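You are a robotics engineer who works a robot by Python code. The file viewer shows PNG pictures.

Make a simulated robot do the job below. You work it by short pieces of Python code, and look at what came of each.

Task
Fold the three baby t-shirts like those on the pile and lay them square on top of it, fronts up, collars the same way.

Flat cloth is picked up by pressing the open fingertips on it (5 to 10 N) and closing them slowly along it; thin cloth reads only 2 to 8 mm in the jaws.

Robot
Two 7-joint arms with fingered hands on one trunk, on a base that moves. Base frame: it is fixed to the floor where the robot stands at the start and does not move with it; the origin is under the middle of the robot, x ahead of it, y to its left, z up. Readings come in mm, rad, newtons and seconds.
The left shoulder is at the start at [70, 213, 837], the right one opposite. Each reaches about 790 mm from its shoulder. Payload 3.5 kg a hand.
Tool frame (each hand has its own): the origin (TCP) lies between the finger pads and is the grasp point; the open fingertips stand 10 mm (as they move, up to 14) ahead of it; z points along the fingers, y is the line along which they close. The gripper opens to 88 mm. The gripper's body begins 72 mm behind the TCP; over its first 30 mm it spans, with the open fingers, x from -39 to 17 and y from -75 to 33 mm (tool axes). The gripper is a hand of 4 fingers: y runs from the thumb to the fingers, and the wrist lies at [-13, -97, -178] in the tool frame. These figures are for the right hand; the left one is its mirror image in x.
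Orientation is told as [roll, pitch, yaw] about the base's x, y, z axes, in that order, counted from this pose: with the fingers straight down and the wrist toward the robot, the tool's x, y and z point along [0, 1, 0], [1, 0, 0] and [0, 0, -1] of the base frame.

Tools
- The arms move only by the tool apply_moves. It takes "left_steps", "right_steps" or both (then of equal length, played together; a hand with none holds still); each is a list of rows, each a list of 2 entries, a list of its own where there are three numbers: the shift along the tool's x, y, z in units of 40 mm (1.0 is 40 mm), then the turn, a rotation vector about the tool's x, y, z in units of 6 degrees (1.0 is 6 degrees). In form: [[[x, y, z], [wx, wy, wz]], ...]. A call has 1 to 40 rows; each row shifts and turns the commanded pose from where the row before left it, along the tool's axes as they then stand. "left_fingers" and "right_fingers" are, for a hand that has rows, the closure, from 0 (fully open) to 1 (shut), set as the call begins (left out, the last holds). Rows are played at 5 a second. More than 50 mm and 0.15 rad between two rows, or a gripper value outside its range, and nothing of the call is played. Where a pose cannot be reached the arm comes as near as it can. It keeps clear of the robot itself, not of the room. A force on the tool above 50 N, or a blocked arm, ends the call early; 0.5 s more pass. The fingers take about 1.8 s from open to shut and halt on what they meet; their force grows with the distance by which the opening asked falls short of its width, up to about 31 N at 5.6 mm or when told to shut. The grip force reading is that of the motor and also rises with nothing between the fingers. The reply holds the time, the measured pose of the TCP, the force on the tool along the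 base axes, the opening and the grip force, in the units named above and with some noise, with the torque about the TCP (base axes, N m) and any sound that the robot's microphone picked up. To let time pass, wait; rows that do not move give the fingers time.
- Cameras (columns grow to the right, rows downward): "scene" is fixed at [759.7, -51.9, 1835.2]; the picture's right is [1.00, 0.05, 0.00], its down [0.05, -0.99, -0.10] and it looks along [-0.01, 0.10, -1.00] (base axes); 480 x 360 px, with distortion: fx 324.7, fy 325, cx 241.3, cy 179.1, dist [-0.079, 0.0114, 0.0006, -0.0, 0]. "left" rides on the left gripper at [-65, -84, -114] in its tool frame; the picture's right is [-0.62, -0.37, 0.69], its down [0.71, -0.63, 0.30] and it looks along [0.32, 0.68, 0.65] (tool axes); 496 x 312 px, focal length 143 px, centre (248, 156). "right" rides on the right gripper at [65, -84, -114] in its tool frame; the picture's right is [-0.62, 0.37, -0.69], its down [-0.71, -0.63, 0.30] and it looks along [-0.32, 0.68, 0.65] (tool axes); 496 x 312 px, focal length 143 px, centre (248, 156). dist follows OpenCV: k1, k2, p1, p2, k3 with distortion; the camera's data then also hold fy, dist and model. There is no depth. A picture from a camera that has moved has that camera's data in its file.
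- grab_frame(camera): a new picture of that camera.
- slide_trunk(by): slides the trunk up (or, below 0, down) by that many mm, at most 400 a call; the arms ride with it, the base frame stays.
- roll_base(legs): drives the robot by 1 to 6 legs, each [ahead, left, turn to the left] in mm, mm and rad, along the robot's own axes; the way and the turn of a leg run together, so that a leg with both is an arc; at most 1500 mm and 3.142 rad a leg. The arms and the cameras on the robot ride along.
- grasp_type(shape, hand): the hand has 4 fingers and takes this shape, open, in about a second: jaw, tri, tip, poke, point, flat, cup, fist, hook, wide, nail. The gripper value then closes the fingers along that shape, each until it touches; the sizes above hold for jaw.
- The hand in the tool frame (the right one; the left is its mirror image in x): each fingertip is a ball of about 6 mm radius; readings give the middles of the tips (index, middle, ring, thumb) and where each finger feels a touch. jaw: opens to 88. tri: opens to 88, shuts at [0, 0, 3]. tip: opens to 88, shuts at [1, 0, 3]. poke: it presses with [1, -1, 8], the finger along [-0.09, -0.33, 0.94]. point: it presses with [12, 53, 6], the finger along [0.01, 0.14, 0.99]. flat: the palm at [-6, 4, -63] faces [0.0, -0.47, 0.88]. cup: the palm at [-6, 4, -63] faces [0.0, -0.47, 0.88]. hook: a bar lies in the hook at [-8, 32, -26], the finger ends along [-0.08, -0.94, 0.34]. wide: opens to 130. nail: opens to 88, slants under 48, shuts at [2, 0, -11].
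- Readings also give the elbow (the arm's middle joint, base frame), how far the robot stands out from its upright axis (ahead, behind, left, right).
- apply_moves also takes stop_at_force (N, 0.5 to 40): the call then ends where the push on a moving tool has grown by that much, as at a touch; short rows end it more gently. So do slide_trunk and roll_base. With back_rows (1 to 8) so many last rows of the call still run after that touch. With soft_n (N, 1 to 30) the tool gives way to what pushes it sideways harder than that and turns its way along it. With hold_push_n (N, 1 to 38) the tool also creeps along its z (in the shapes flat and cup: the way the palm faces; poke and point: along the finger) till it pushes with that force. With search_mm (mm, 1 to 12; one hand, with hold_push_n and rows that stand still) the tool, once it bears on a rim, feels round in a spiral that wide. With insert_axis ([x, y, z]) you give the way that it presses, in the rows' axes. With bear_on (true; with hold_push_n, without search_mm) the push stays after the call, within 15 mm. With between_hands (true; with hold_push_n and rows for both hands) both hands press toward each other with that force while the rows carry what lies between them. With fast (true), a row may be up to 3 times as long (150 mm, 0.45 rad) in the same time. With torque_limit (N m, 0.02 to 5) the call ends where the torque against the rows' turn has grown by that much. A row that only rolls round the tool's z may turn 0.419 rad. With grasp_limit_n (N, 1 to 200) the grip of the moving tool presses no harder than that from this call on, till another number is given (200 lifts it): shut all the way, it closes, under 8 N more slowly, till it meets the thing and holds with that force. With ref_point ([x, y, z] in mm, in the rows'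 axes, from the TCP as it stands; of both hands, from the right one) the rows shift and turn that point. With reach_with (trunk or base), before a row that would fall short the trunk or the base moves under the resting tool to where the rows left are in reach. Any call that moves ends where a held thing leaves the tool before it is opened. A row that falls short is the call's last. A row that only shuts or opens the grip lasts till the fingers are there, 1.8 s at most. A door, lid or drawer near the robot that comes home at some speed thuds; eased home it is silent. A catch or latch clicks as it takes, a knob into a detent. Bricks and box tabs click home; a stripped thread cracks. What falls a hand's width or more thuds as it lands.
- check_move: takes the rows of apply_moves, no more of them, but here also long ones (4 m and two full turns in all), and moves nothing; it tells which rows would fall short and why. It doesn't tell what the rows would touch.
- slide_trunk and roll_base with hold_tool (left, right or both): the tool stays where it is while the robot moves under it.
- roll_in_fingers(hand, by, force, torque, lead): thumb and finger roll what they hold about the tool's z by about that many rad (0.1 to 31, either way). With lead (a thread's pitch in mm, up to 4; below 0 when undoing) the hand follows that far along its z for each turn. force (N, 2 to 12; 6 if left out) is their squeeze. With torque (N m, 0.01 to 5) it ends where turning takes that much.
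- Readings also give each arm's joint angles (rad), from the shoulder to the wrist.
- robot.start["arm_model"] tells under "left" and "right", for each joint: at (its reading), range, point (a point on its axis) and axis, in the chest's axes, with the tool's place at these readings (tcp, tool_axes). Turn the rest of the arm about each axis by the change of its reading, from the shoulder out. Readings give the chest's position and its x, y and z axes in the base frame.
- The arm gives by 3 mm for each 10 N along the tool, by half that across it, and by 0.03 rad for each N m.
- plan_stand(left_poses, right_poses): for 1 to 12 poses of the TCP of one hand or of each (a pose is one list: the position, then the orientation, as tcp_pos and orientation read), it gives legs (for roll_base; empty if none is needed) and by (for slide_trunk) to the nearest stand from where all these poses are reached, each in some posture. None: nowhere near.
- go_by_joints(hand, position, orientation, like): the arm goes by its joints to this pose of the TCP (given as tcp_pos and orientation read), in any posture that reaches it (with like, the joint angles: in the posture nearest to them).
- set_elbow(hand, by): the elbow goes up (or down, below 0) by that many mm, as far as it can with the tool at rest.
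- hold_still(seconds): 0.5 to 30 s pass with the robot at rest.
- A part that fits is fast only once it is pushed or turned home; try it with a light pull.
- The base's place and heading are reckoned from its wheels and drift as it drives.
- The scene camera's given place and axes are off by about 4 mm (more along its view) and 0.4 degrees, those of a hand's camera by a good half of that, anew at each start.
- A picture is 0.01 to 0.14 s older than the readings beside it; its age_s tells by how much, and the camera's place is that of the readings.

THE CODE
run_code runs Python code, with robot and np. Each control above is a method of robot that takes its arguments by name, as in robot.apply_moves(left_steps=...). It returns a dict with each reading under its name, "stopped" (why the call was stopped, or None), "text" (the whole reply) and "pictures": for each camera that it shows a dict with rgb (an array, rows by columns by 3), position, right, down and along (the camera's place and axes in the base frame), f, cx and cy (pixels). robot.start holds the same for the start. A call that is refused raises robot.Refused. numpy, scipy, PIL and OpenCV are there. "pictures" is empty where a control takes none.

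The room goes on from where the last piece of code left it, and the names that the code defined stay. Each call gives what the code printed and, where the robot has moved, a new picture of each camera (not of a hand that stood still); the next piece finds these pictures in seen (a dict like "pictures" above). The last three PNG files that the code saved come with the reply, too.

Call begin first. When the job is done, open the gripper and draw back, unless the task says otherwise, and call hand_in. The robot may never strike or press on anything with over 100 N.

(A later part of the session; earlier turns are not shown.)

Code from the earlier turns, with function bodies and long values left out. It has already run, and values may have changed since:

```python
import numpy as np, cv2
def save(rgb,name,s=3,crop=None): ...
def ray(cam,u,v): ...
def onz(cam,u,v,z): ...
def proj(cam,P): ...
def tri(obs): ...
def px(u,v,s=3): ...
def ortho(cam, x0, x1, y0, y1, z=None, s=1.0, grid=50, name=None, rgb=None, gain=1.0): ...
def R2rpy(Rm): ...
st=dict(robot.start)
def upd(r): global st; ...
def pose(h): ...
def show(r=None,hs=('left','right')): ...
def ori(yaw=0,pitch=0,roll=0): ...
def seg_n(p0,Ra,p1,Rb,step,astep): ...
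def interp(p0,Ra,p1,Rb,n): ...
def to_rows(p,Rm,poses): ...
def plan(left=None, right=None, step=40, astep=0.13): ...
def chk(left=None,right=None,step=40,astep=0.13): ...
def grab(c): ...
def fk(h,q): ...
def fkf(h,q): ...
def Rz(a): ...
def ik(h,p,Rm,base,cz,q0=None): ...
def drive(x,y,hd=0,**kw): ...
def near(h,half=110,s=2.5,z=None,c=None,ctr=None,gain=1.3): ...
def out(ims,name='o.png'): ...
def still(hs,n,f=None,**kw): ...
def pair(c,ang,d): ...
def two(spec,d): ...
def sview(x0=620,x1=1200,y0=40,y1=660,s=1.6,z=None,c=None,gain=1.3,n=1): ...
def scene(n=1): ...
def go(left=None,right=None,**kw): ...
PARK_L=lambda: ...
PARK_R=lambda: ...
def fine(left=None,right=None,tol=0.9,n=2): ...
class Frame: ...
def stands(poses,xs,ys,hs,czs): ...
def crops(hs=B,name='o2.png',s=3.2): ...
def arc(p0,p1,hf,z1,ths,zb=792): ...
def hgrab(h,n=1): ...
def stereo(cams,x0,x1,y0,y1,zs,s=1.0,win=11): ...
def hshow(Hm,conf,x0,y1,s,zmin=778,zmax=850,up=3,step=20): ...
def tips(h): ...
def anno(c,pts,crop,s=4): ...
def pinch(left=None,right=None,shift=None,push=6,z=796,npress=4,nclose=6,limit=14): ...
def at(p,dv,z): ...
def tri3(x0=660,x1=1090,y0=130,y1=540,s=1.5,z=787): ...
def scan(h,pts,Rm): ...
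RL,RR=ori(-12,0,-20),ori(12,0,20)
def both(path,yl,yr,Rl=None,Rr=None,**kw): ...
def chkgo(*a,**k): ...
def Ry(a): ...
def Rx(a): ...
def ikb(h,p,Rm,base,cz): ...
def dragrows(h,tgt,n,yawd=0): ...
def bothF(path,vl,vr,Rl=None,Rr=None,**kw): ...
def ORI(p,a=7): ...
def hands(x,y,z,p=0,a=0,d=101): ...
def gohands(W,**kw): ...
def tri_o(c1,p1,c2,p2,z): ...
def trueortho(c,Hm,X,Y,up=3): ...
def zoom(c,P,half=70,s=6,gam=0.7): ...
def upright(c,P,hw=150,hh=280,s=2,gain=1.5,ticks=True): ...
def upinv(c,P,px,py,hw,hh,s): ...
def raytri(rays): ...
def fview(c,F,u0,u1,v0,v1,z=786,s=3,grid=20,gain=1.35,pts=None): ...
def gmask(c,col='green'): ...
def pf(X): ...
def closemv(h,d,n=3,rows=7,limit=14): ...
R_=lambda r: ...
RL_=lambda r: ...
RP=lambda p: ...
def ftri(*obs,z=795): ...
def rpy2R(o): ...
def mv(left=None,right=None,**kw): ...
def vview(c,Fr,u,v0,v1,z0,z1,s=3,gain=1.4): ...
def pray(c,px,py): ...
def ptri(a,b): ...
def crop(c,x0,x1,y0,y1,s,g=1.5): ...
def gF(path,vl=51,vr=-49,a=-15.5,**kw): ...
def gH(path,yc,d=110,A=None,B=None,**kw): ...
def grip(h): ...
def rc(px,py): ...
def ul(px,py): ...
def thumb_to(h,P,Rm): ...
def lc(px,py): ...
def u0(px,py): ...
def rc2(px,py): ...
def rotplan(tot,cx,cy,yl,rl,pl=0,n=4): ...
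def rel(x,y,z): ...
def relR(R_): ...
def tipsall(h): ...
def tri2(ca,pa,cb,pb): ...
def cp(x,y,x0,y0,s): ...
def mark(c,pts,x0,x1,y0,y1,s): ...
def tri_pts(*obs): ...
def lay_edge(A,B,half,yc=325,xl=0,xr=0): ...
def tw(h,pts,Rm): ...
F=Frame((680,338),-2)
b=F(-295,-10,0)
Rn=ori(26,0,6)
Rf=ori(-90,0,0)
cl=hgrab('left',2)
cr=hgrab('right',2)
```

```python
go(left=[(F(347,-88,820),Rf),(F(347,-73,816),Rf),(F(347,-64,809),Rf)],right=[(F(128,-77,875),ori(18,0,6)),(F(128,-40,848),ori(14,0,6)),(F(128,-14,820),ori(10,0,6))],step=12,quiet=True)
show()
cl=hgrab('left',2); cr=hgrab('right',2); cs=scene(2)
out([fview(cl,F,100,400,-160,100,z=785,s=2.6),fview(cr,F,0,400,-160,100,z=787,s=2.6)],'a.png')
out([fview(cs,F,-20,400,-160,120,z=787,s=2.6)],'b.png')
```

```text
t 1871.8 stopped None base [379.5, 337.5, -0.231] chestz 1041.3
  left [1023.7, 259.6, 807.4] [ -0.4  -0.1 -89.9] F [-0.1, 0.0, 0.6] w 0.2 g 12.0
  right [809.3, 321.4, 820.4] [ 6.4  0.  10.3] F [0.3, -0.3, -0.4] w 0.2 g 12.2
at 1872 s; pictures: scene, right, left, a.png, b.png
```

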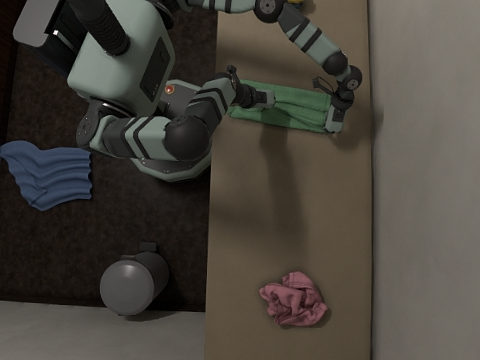

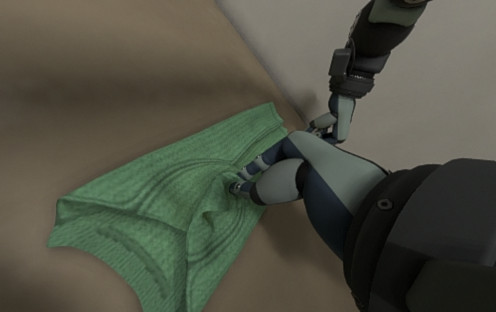

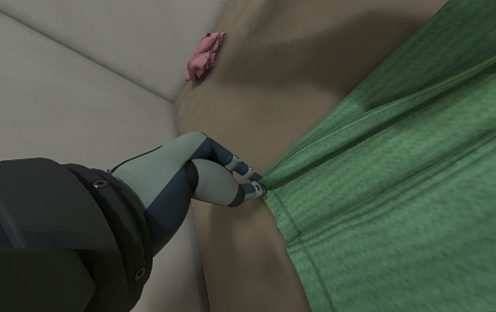

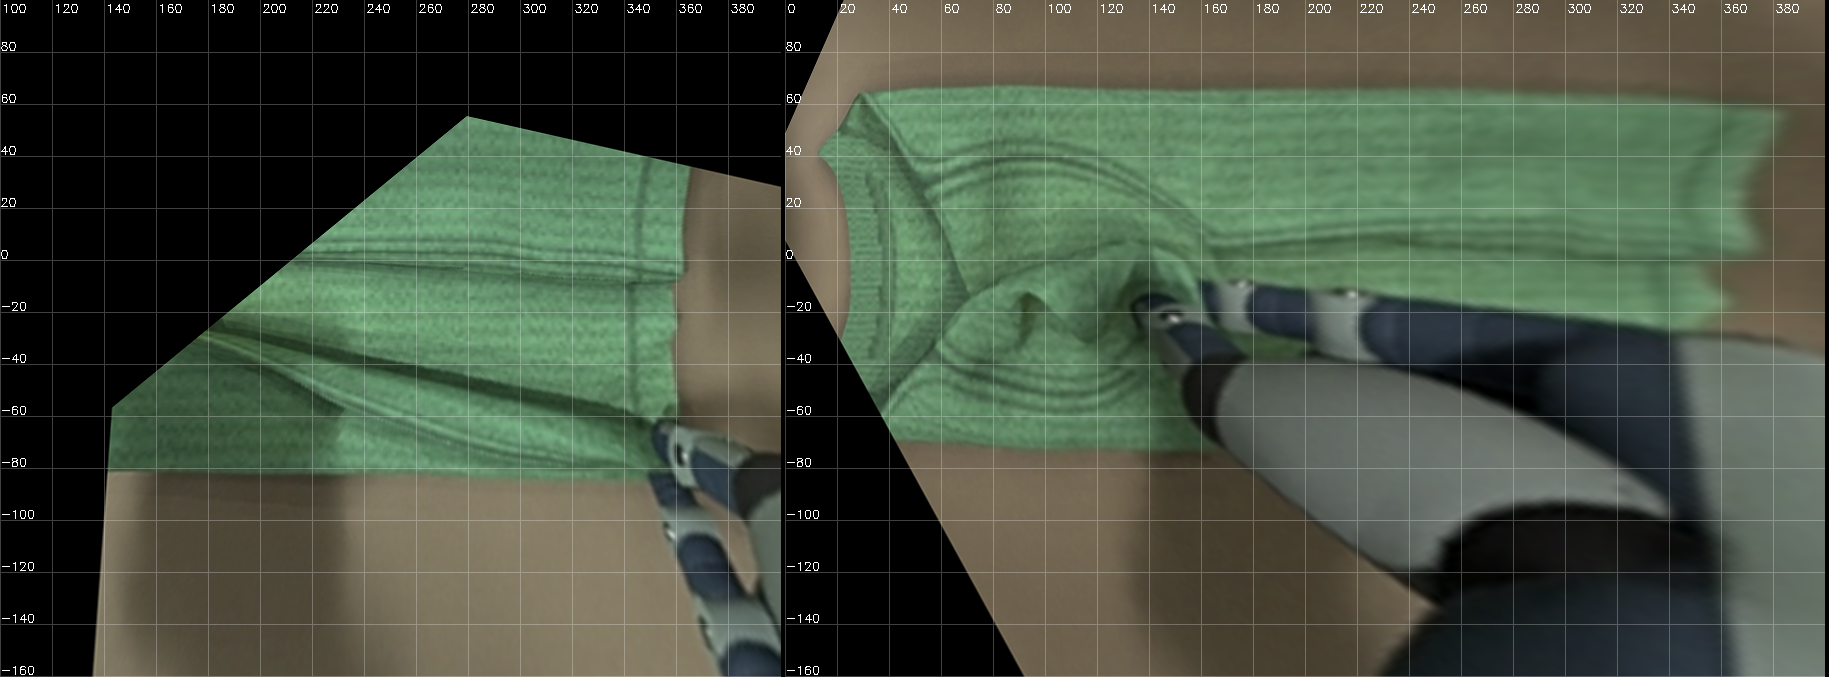

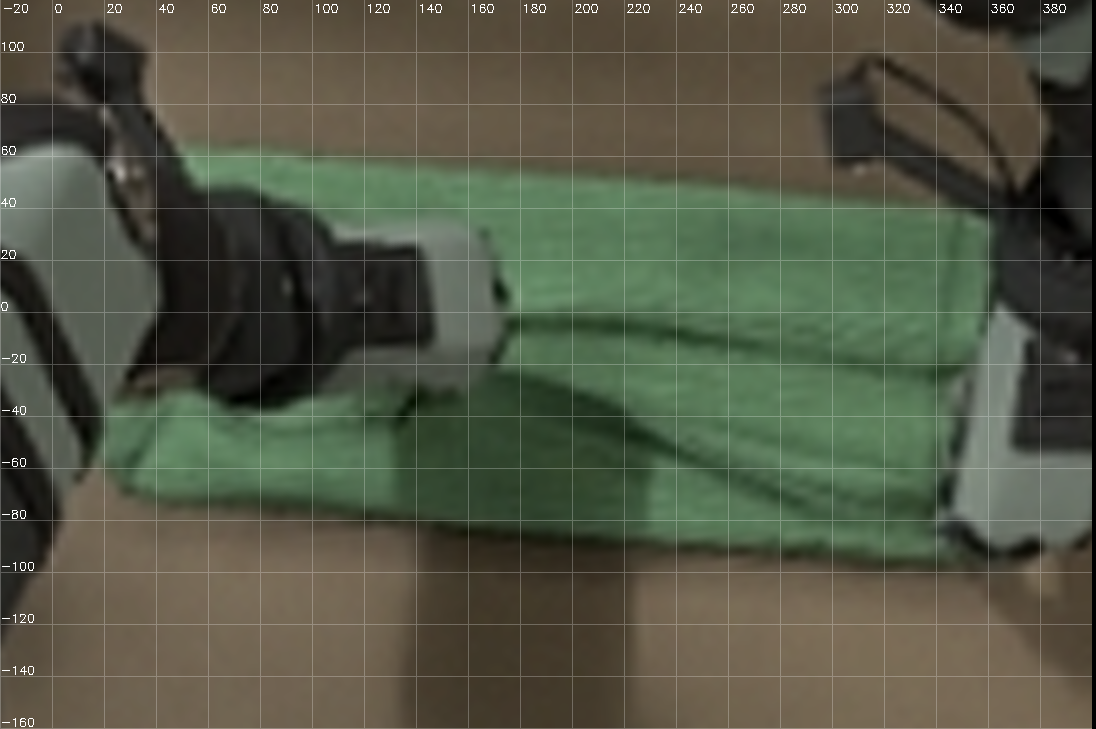

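```python
go(left=[(F(347,-64,803),Rf)],right=[(F(128,-14,811),ori(10,0,6))],step=8,quiet=True)
still(('left','right'),6,f=0.66)
go(left=[(F(347,-64,825),Rf),(F(347,-70,860),Rf)],right=[(F(128,-14,835),ori(10,0,6)),(F(120,-40,875),ori(10,0,6))],step=15,quiet=True)
show()
cl=hgrab('left',2); cr=hgrab('right',2)
out([fview(cl,F,100,400,-160,100,z=787,s=2.6),fview(cr,F,0,400,-160,100,z=790,s=2.6)],'a.png')
out([crop(cl,230,496,60,312,3.5),crop(cr,60,330,80,312,3.5)],'b.png')
```

```text
t 1876.2 stopped None base [379.5, 337.5, -0.231] chestz 1041.0
  left [1026.2, 256.8, 859.8] [  0.1   0.2 -89.8] F [-0.7, -0.5, 0.5] w 31.3 g 0.1
  right [797.8, 293.9, 875.1] [ 6.2  0.  10.3] F [0.5, -0.1, 0.1] w 28.9 g 0.0
at 1876 s; pictures: scene, right, left, a.png, b.png
```

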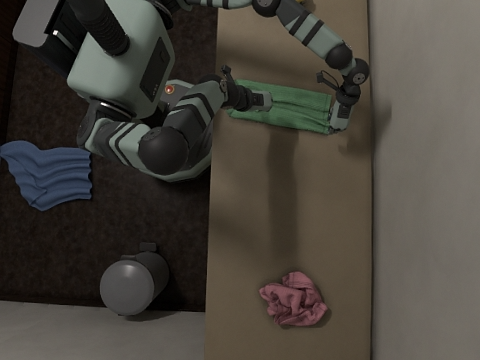

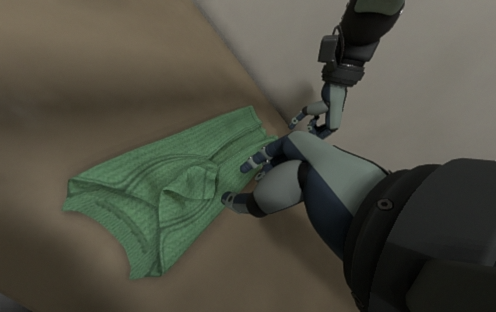

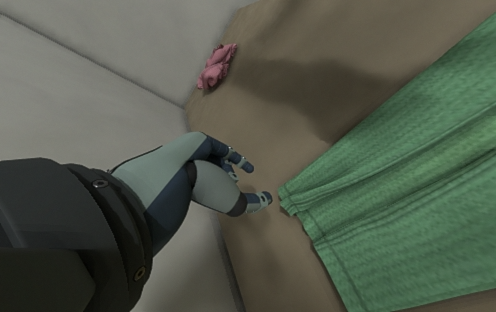

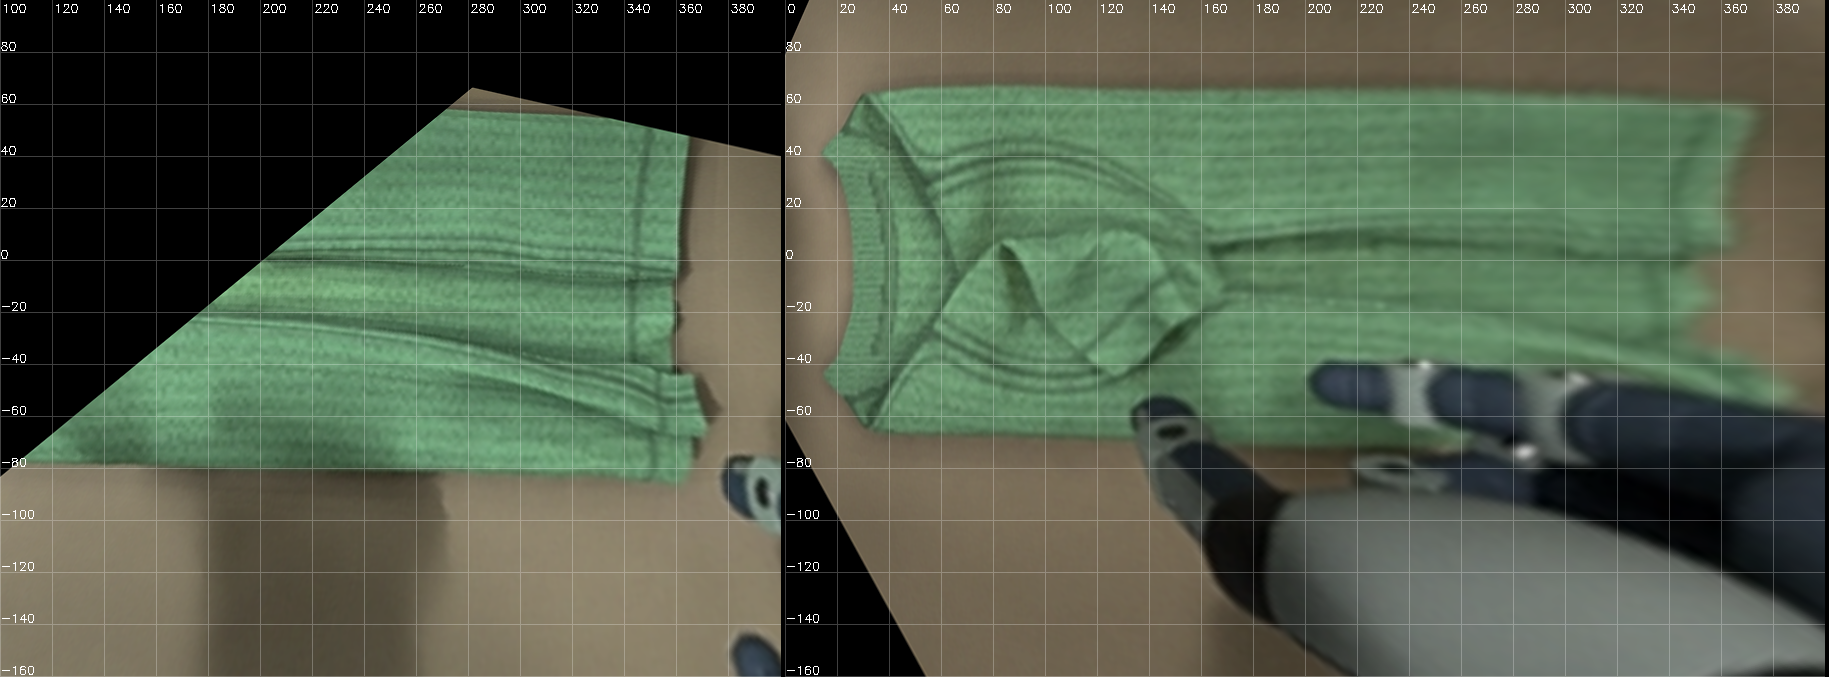

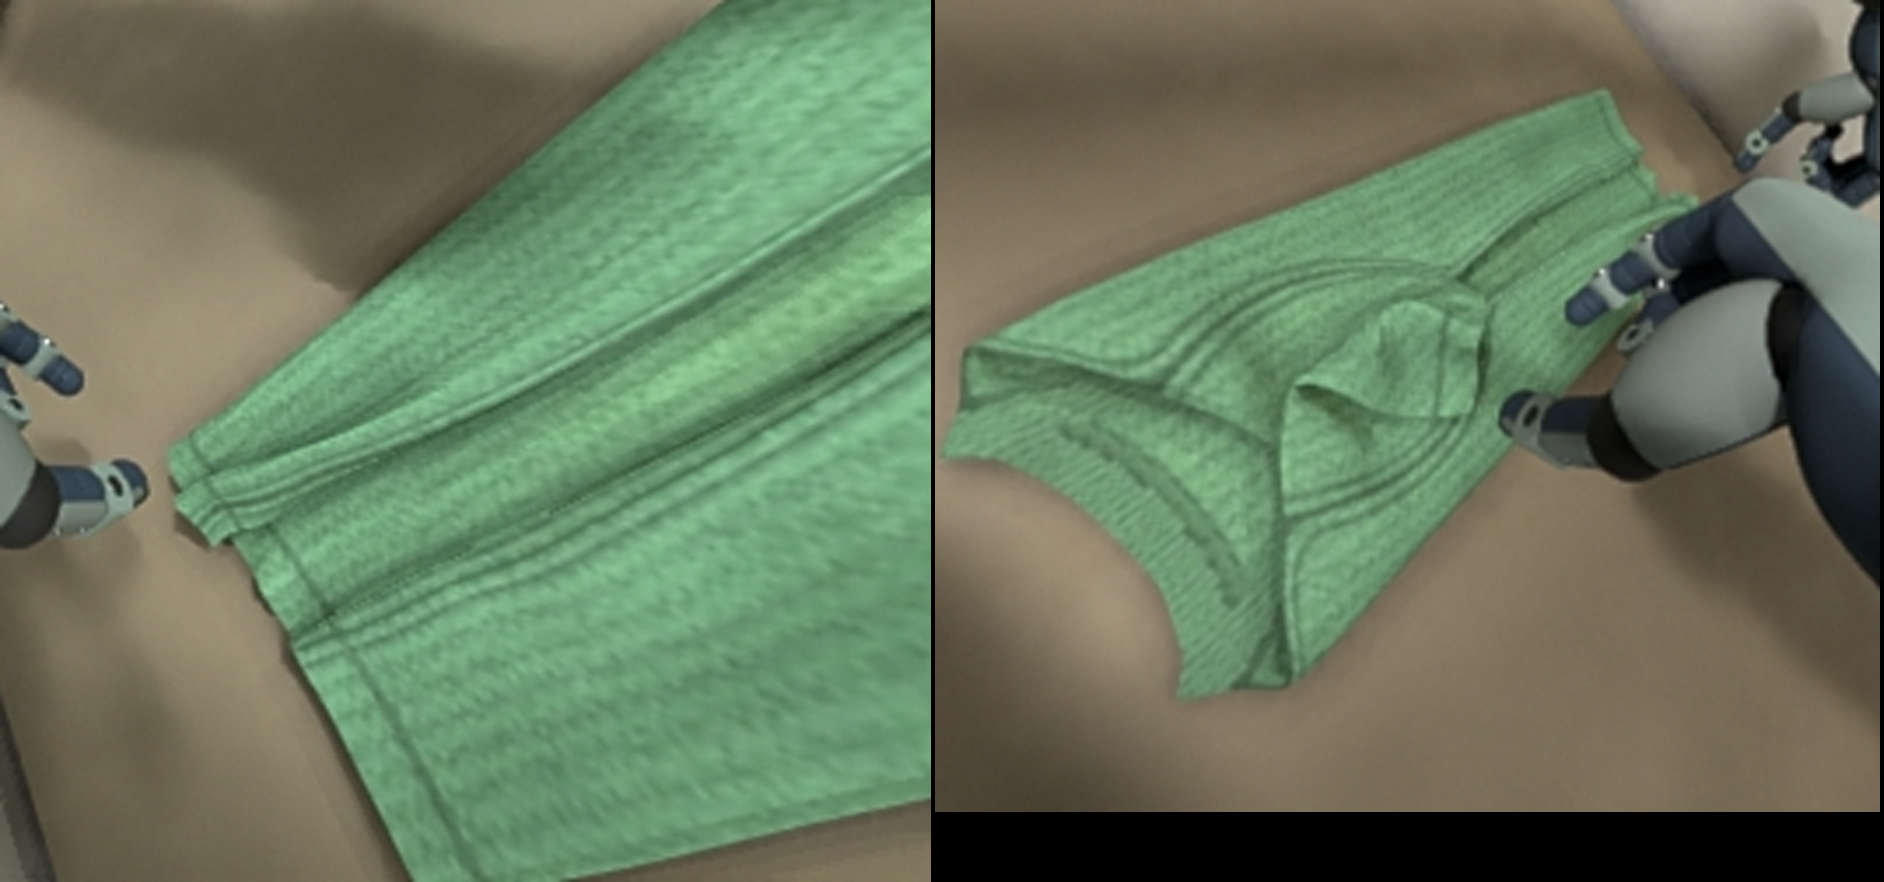

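```python
Rrp=Ry(-20)@ori(5,0,12); Rq=ori(-90,-18,0)
still(('left','right'),3,f=0.6)
go(left=tw('left',[F(349,-84,830),F(349,-80,797)],Rq),right=tw('right',[F(116,-62,835),F(116,-60,804)],Rrp),step=15,quiet=True); show()
c1=hgrab('right',2); d1=hgrab('left',2)
go(left=tw('left',[F(349,-62,797),F(349,-45,797),F(349,-22,797)],Rq),right=tw('right',[F(116,-25,806),F(118,10,806),F(120,42,804)],Rrp),step=10,quiet=True); show()
c2=hgrab('right',2); d2=hgrab('left',2)
go(left=tw('left',[F(349,-18,803),F(349,-30,860)],Rq),right=tw('right',[F(120,46,812),F(90,-20,875)],Rrp),step=20,quiet=True)
c3=hgrab('right',2); d3=hgrab('left',2)
out([crop(c,86,296,90,280,3) for c in (c1,c2,c3)],'a.png')
out([crop(c,200,410,90,280,3) for c in (d1,d2,d3)],'b.png')
out([fview(d3,F,100,400,-160,100,z=787,s=2.6),fview(c3,F,0,400,-160,100,z=790,s=2.6)],'c.png')
```

```text
t 1878.9 stopped None base [379.5, 337.5, -0.231] chestz 1041.9
  left [1027.1, 224.7, 804.5] [ -0.1 -18.  -90.4] F [-0.6, 0.4, -0.6] w 35.2 g 0.1
  right [816.1, 273.5, 814.9] [ 10.  -19.9   5.2] F [0.1, -0.7, -0.2] w 34.0 g 0.1
t 1882.2 stopped None base [379.5, 337.5, -0.231] chestz 1042.5
  left [1027.0, 280.7, 806.8] [  0.  -18.  -89.8] F [0.3, 0.4, 0.1] w 35.6 g 0.2
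  right [821.2, 379.4, 816.0] [ 10.  -19.9   5.4] F [0.1, -0.4, 0.7] w 34.0 g 0.0
at 1884 s; pictures: scene, right, left, a.png, b.png, c.png
```

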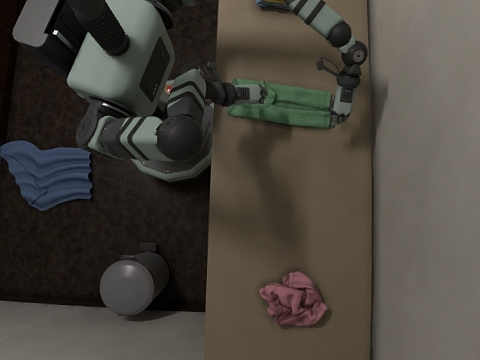

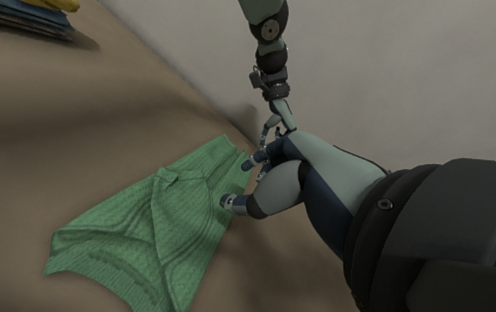

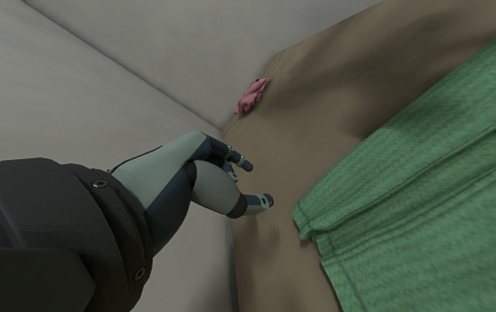

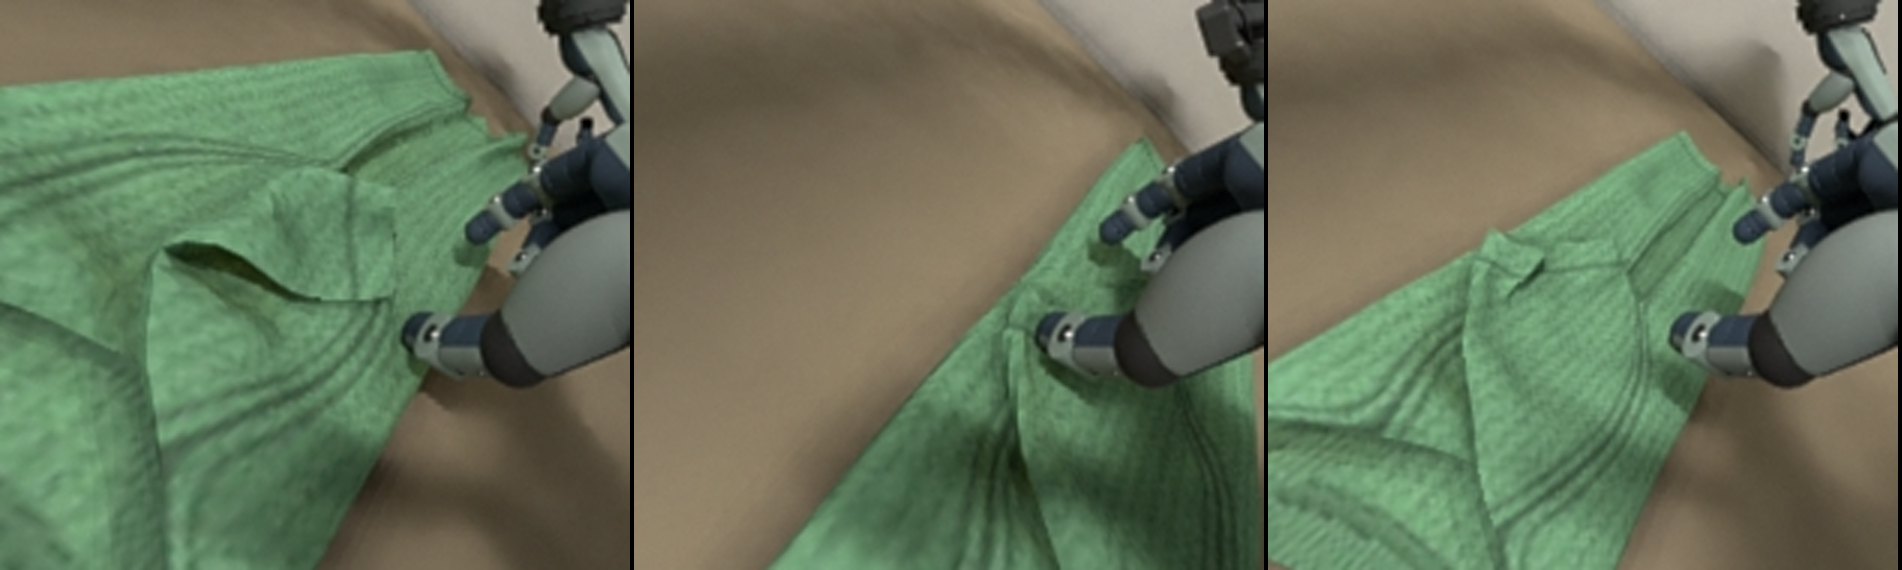

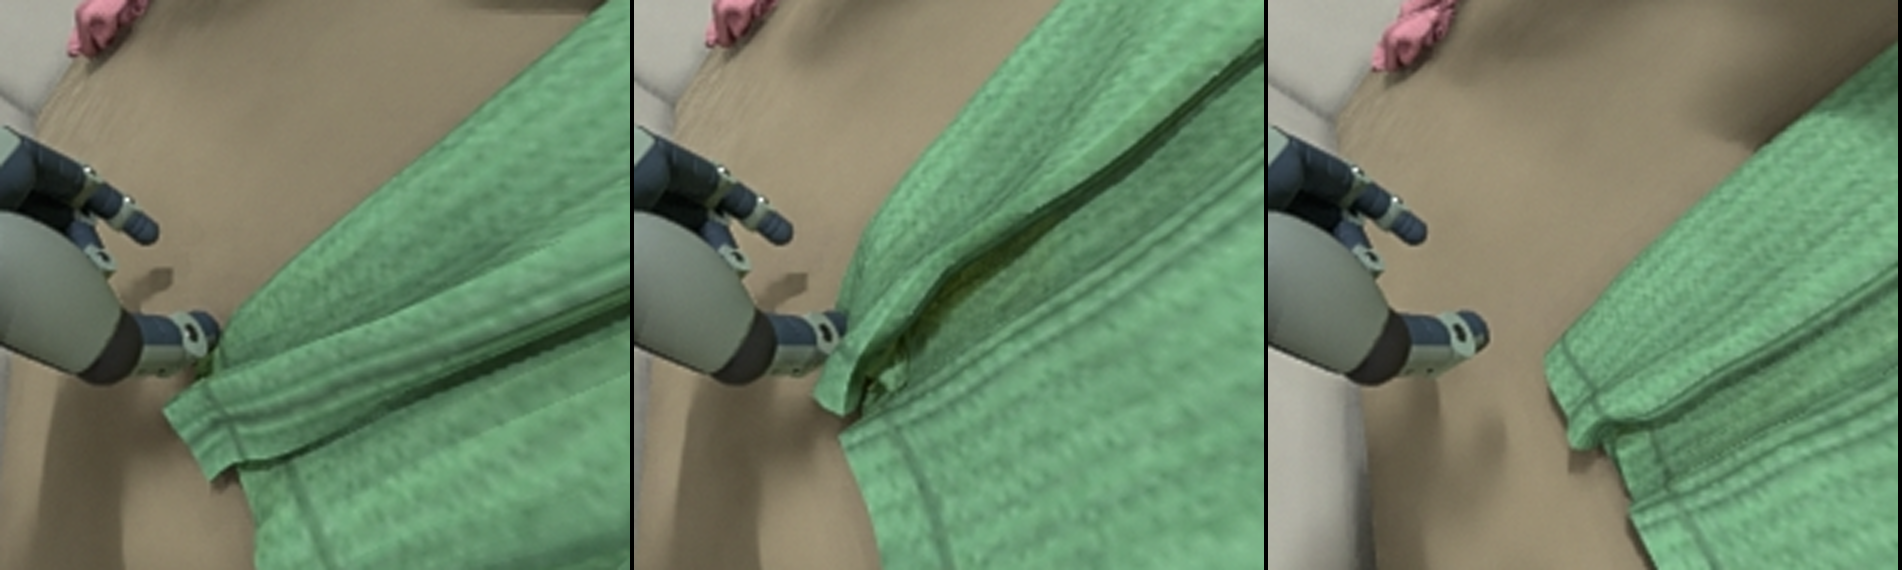

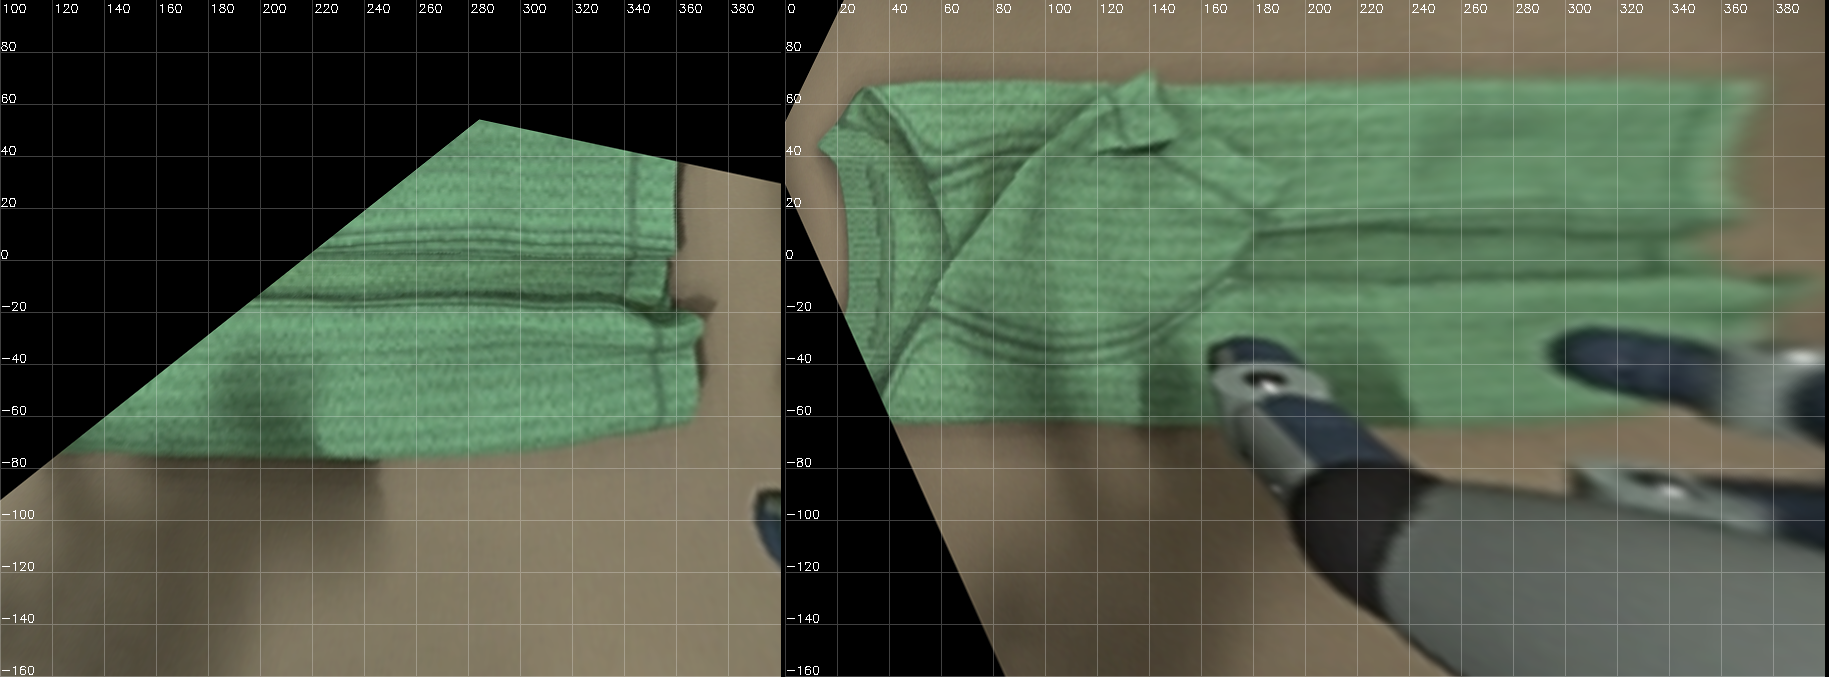

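```python
go(left=[(F(330,-20,900),ori(-70,0,0)),(F(250,230,930),ori(-30,0,-15))],right=[(F(100,-120,900),RR),(F(120,-230,920),RR)],step=35,quiet=True)
cs=scene(4)
out([fview(cs,F,-20,400,-140,120,z=788,s=3.5)],'a.png')
cl=hgrab('left',2); cr=hgrab('right',2)
out([crop(cl,240,496,60,312,3.5),crop(cr,0,260,0,252,3.5)],'b.png')
```

```text
at 1887 s; pictures: scene, right, left, a.png, b.png
```

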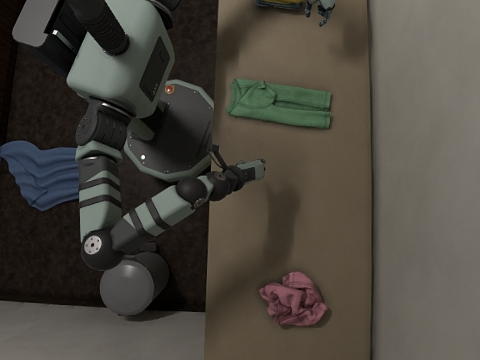

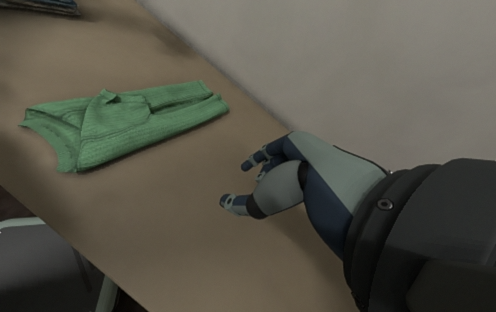

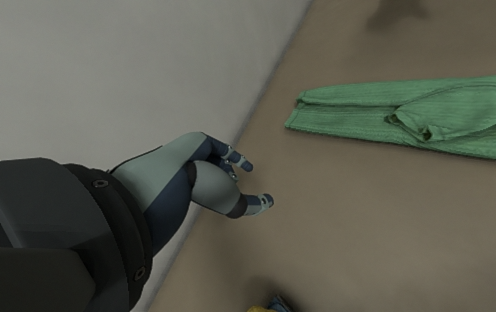

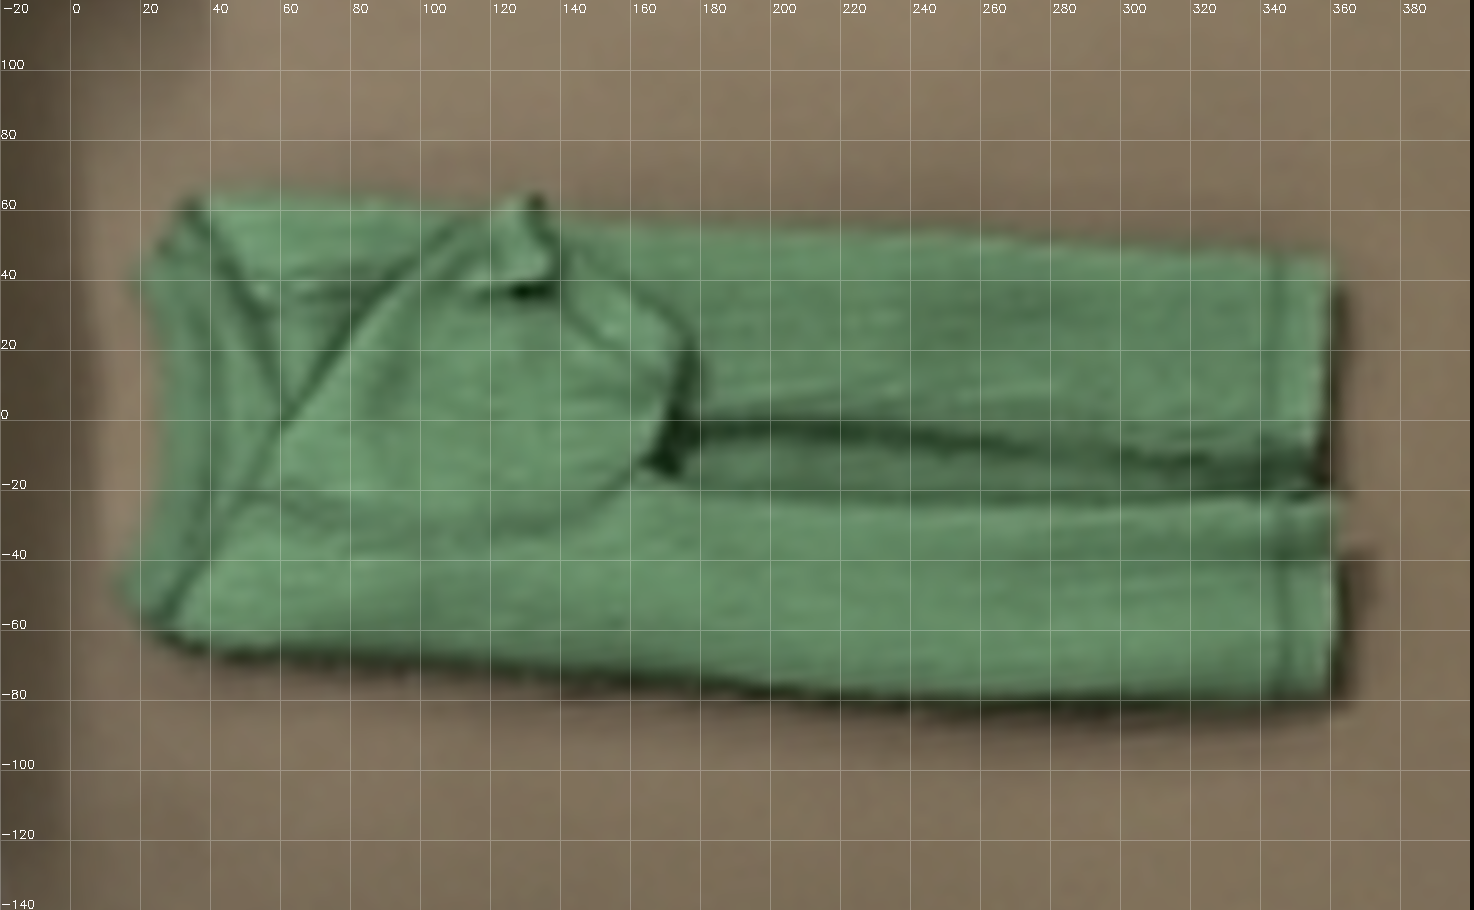

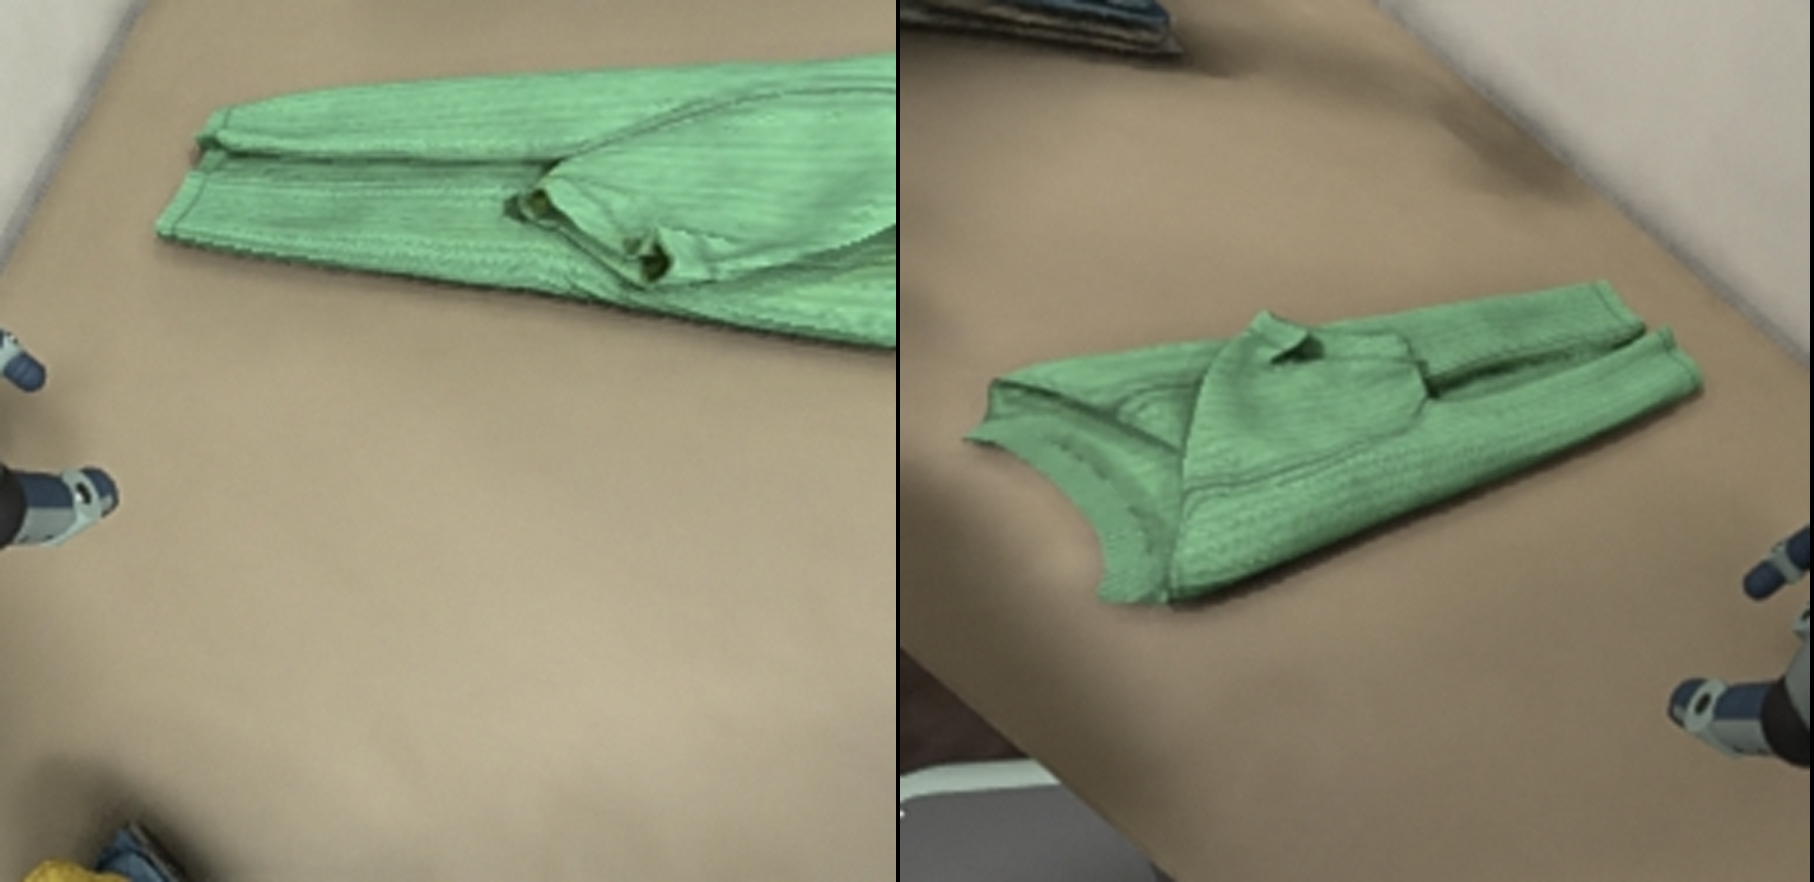

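```python
def Fq(P): return np.r_[F.inv(np.array(P)[:2]),P[2]].round(1)
for nm,pa,pb in (('armpit',(240+565/3.5,60+160/3.5),((1432-900)/3.5,397/3.5)),('hemtail',(240+200/3.5,60+138/3.5),((1668-900)/3.5,330/3.5)),('lefthem',(240+158/3.5,60+230/3.5),((1603-900)/3.5,284/3.5)),('cuffcorner',(240+548/3.5,60+178/3.5),((1422-900)/3.5,362/3.5))):
    r=tri2(cl,pa,cr,pb); print(nm,Fq(r[0]),r[1])
out([fview(cr,F,-20,400,-140,120,z=z_,s=2.2) for z_ in (785,797)],'a.png')
```

```text
armpit [167.1  -2.8 795.9] [0.7, 0.7]
hemtail [355.4  -8.7 806.6] [1.2, 1.2]
lefthem [354.3  65.4 795.6] [0.4, 0.4]
cuffcorner [171.7  15.5 804.6] [0.9, 0.9]
at 1887 s; pictures: a.png
```

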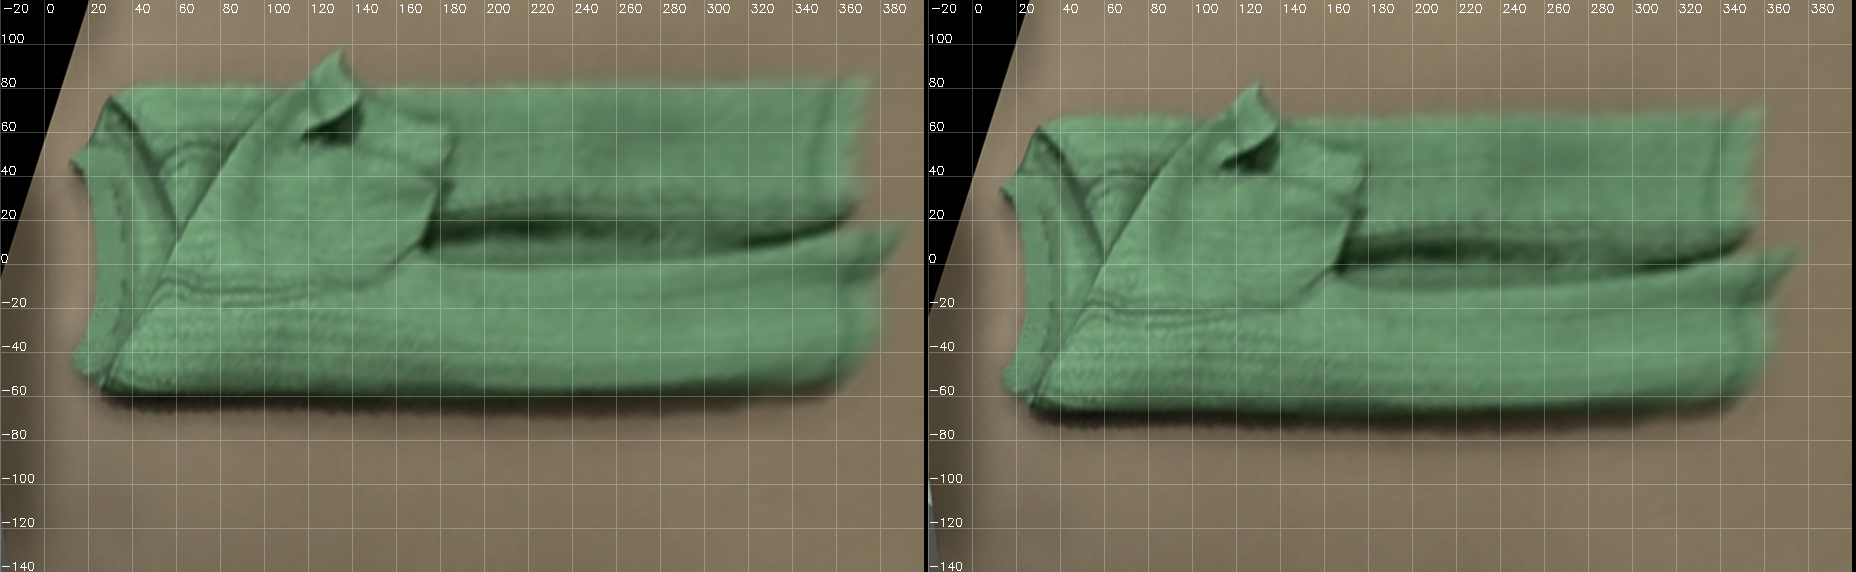

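```python
Ra=ori(-4,0,-10); Rb=ori(-2,0,10)
go(left=[(F(295,-30,860),Ra)],right=[(F(95,-35,860),Rb)],step=35,quiet=True,lf=0.3,rf=0.3)
still(('left','right'),2)
print([Fq(t) for t in tips('left')],[Fq(t) for t in tips('right')])
def midtip_to(h,P,Rm):
    Tt=np.array(st[h+'_fingertips']); m=(Tt[0]+Tt[3])/2
    return (np.array(P,float)-Rm@m,Rm)
go(left=[midtip_to('left',F(295,-32,812),Ra),midtip_to('left',F(295,-32,800),Ra)],right=[midtip_to('right',F(100,-35,815),Rb),midtip_to('right',F(100,-35,803),Rb)],step=15,quiet=True)
still(('left','right'),2); show()
print([Fq(t) for t in tips('left')],[Fq(t) for t in tips('right')])
cl=hgrab('left',2); cr=hgrab('right',2)
out([crop(cl,200,410,90,280,4),crop(cr,86,296,90,280,4)],'a.png')
```

```text
[array([334.8, -31.6, 858.1]), array([260.4, -28.7, 859.3])] [array([132.9, -31.3, 854. ]), array([ 58.6, -31.9, 854.6])]
t 1892.2 stopped None base [379.5, 337.5, -0.231] chestz 1040.0
  left [972.7, 295.3, 800.9] [-9.7  0.1 -4. ] F [0.7, 0.3, -0.9] w 60.7 g 0.0
  right [779.5, 298.4, 806.7] [10.   0.1 -2.3] F [0.2, -0.4, 0.6] w 63.7 g 0.1
[array([331.1, -34.1, 797.6]), array([256.7, -31.2, 799. ])] [array([137.3, -35.7, 802.9]), array([ 63. , -35.8, 803.7])]
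at 1892 s; pictures: scene, right, left, a.png
```

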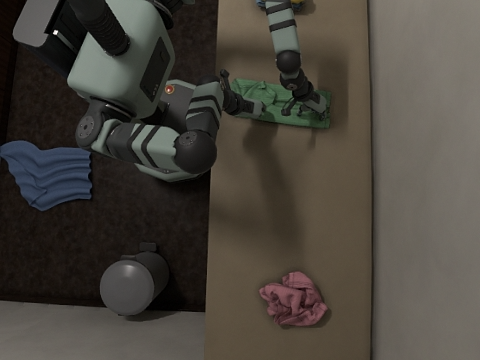

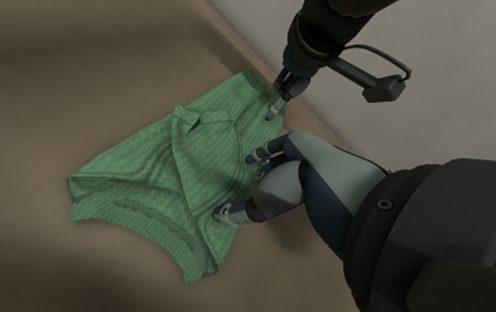

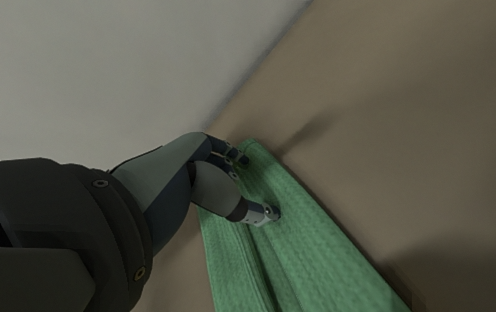

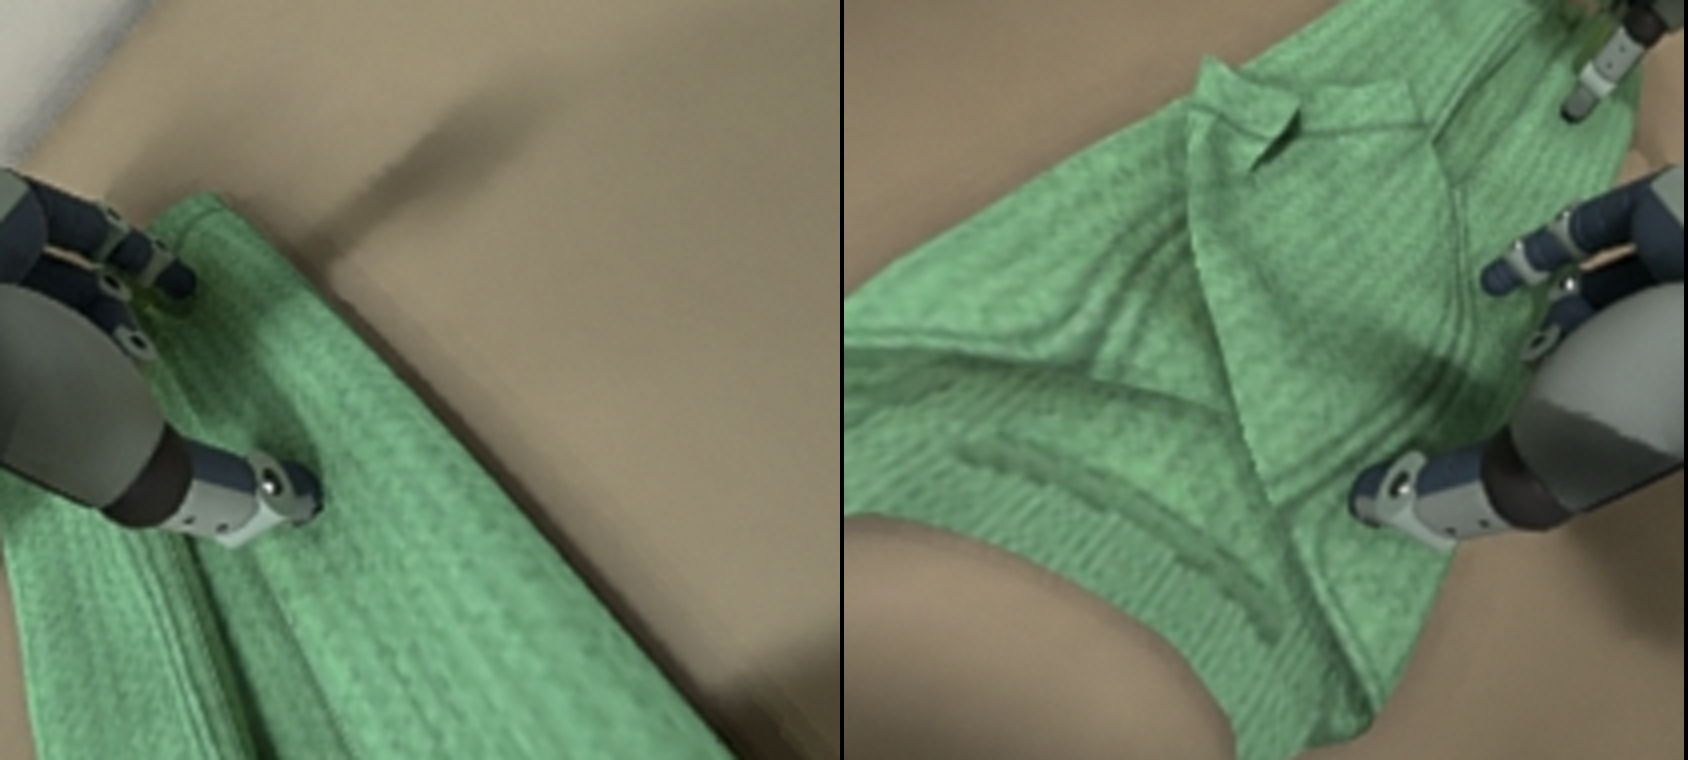

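```python
go(left=[midtip_to('left',F(295,-56,799.5),Ra)],right=[midtip_to('right',F(100,-57,801),Rb)],step=6,quiet=True)
still(('left','right'),2); show()
cl=hgrab('left',2); cr=hgrab('right',2)
out([crop(cl,200,410,90,280,4),crop(cr,86,296,90,280,4)],'a.png')
go(left=[midtip_to('left',F(295,-56,830),Ra),(F(260,60,900),Ra),(F(250,230,930),ori(-30,0,-15))],right=[midtip_to('right',F(100,-57,830),Rb),(F(100,-120,900),RR),(F(120,-230,920),RR)],step=30,quiet=True)
cs=scene(4)
out([fview(cs,F,-20,400,-140,120,z=788,s=3.5)],'b.png')
```

```text
t 1894.0 stopped None base [379.5, 337.5, -0.231] chestz 1040.0
  left [975.3, 270.9, 801.8] [-10.1   0.   -3.9] F [-0.2, 0.0, -0.6] w 60.7 g 0.1
  right [778.2, 276.4, 804.8] [ 9.9 -0.1 -1.7] F [0.1, -0.2, -1.1] w 63.7 g 0.1
at 1897 s; pictures: scene, right, left, a.png, b.png
```

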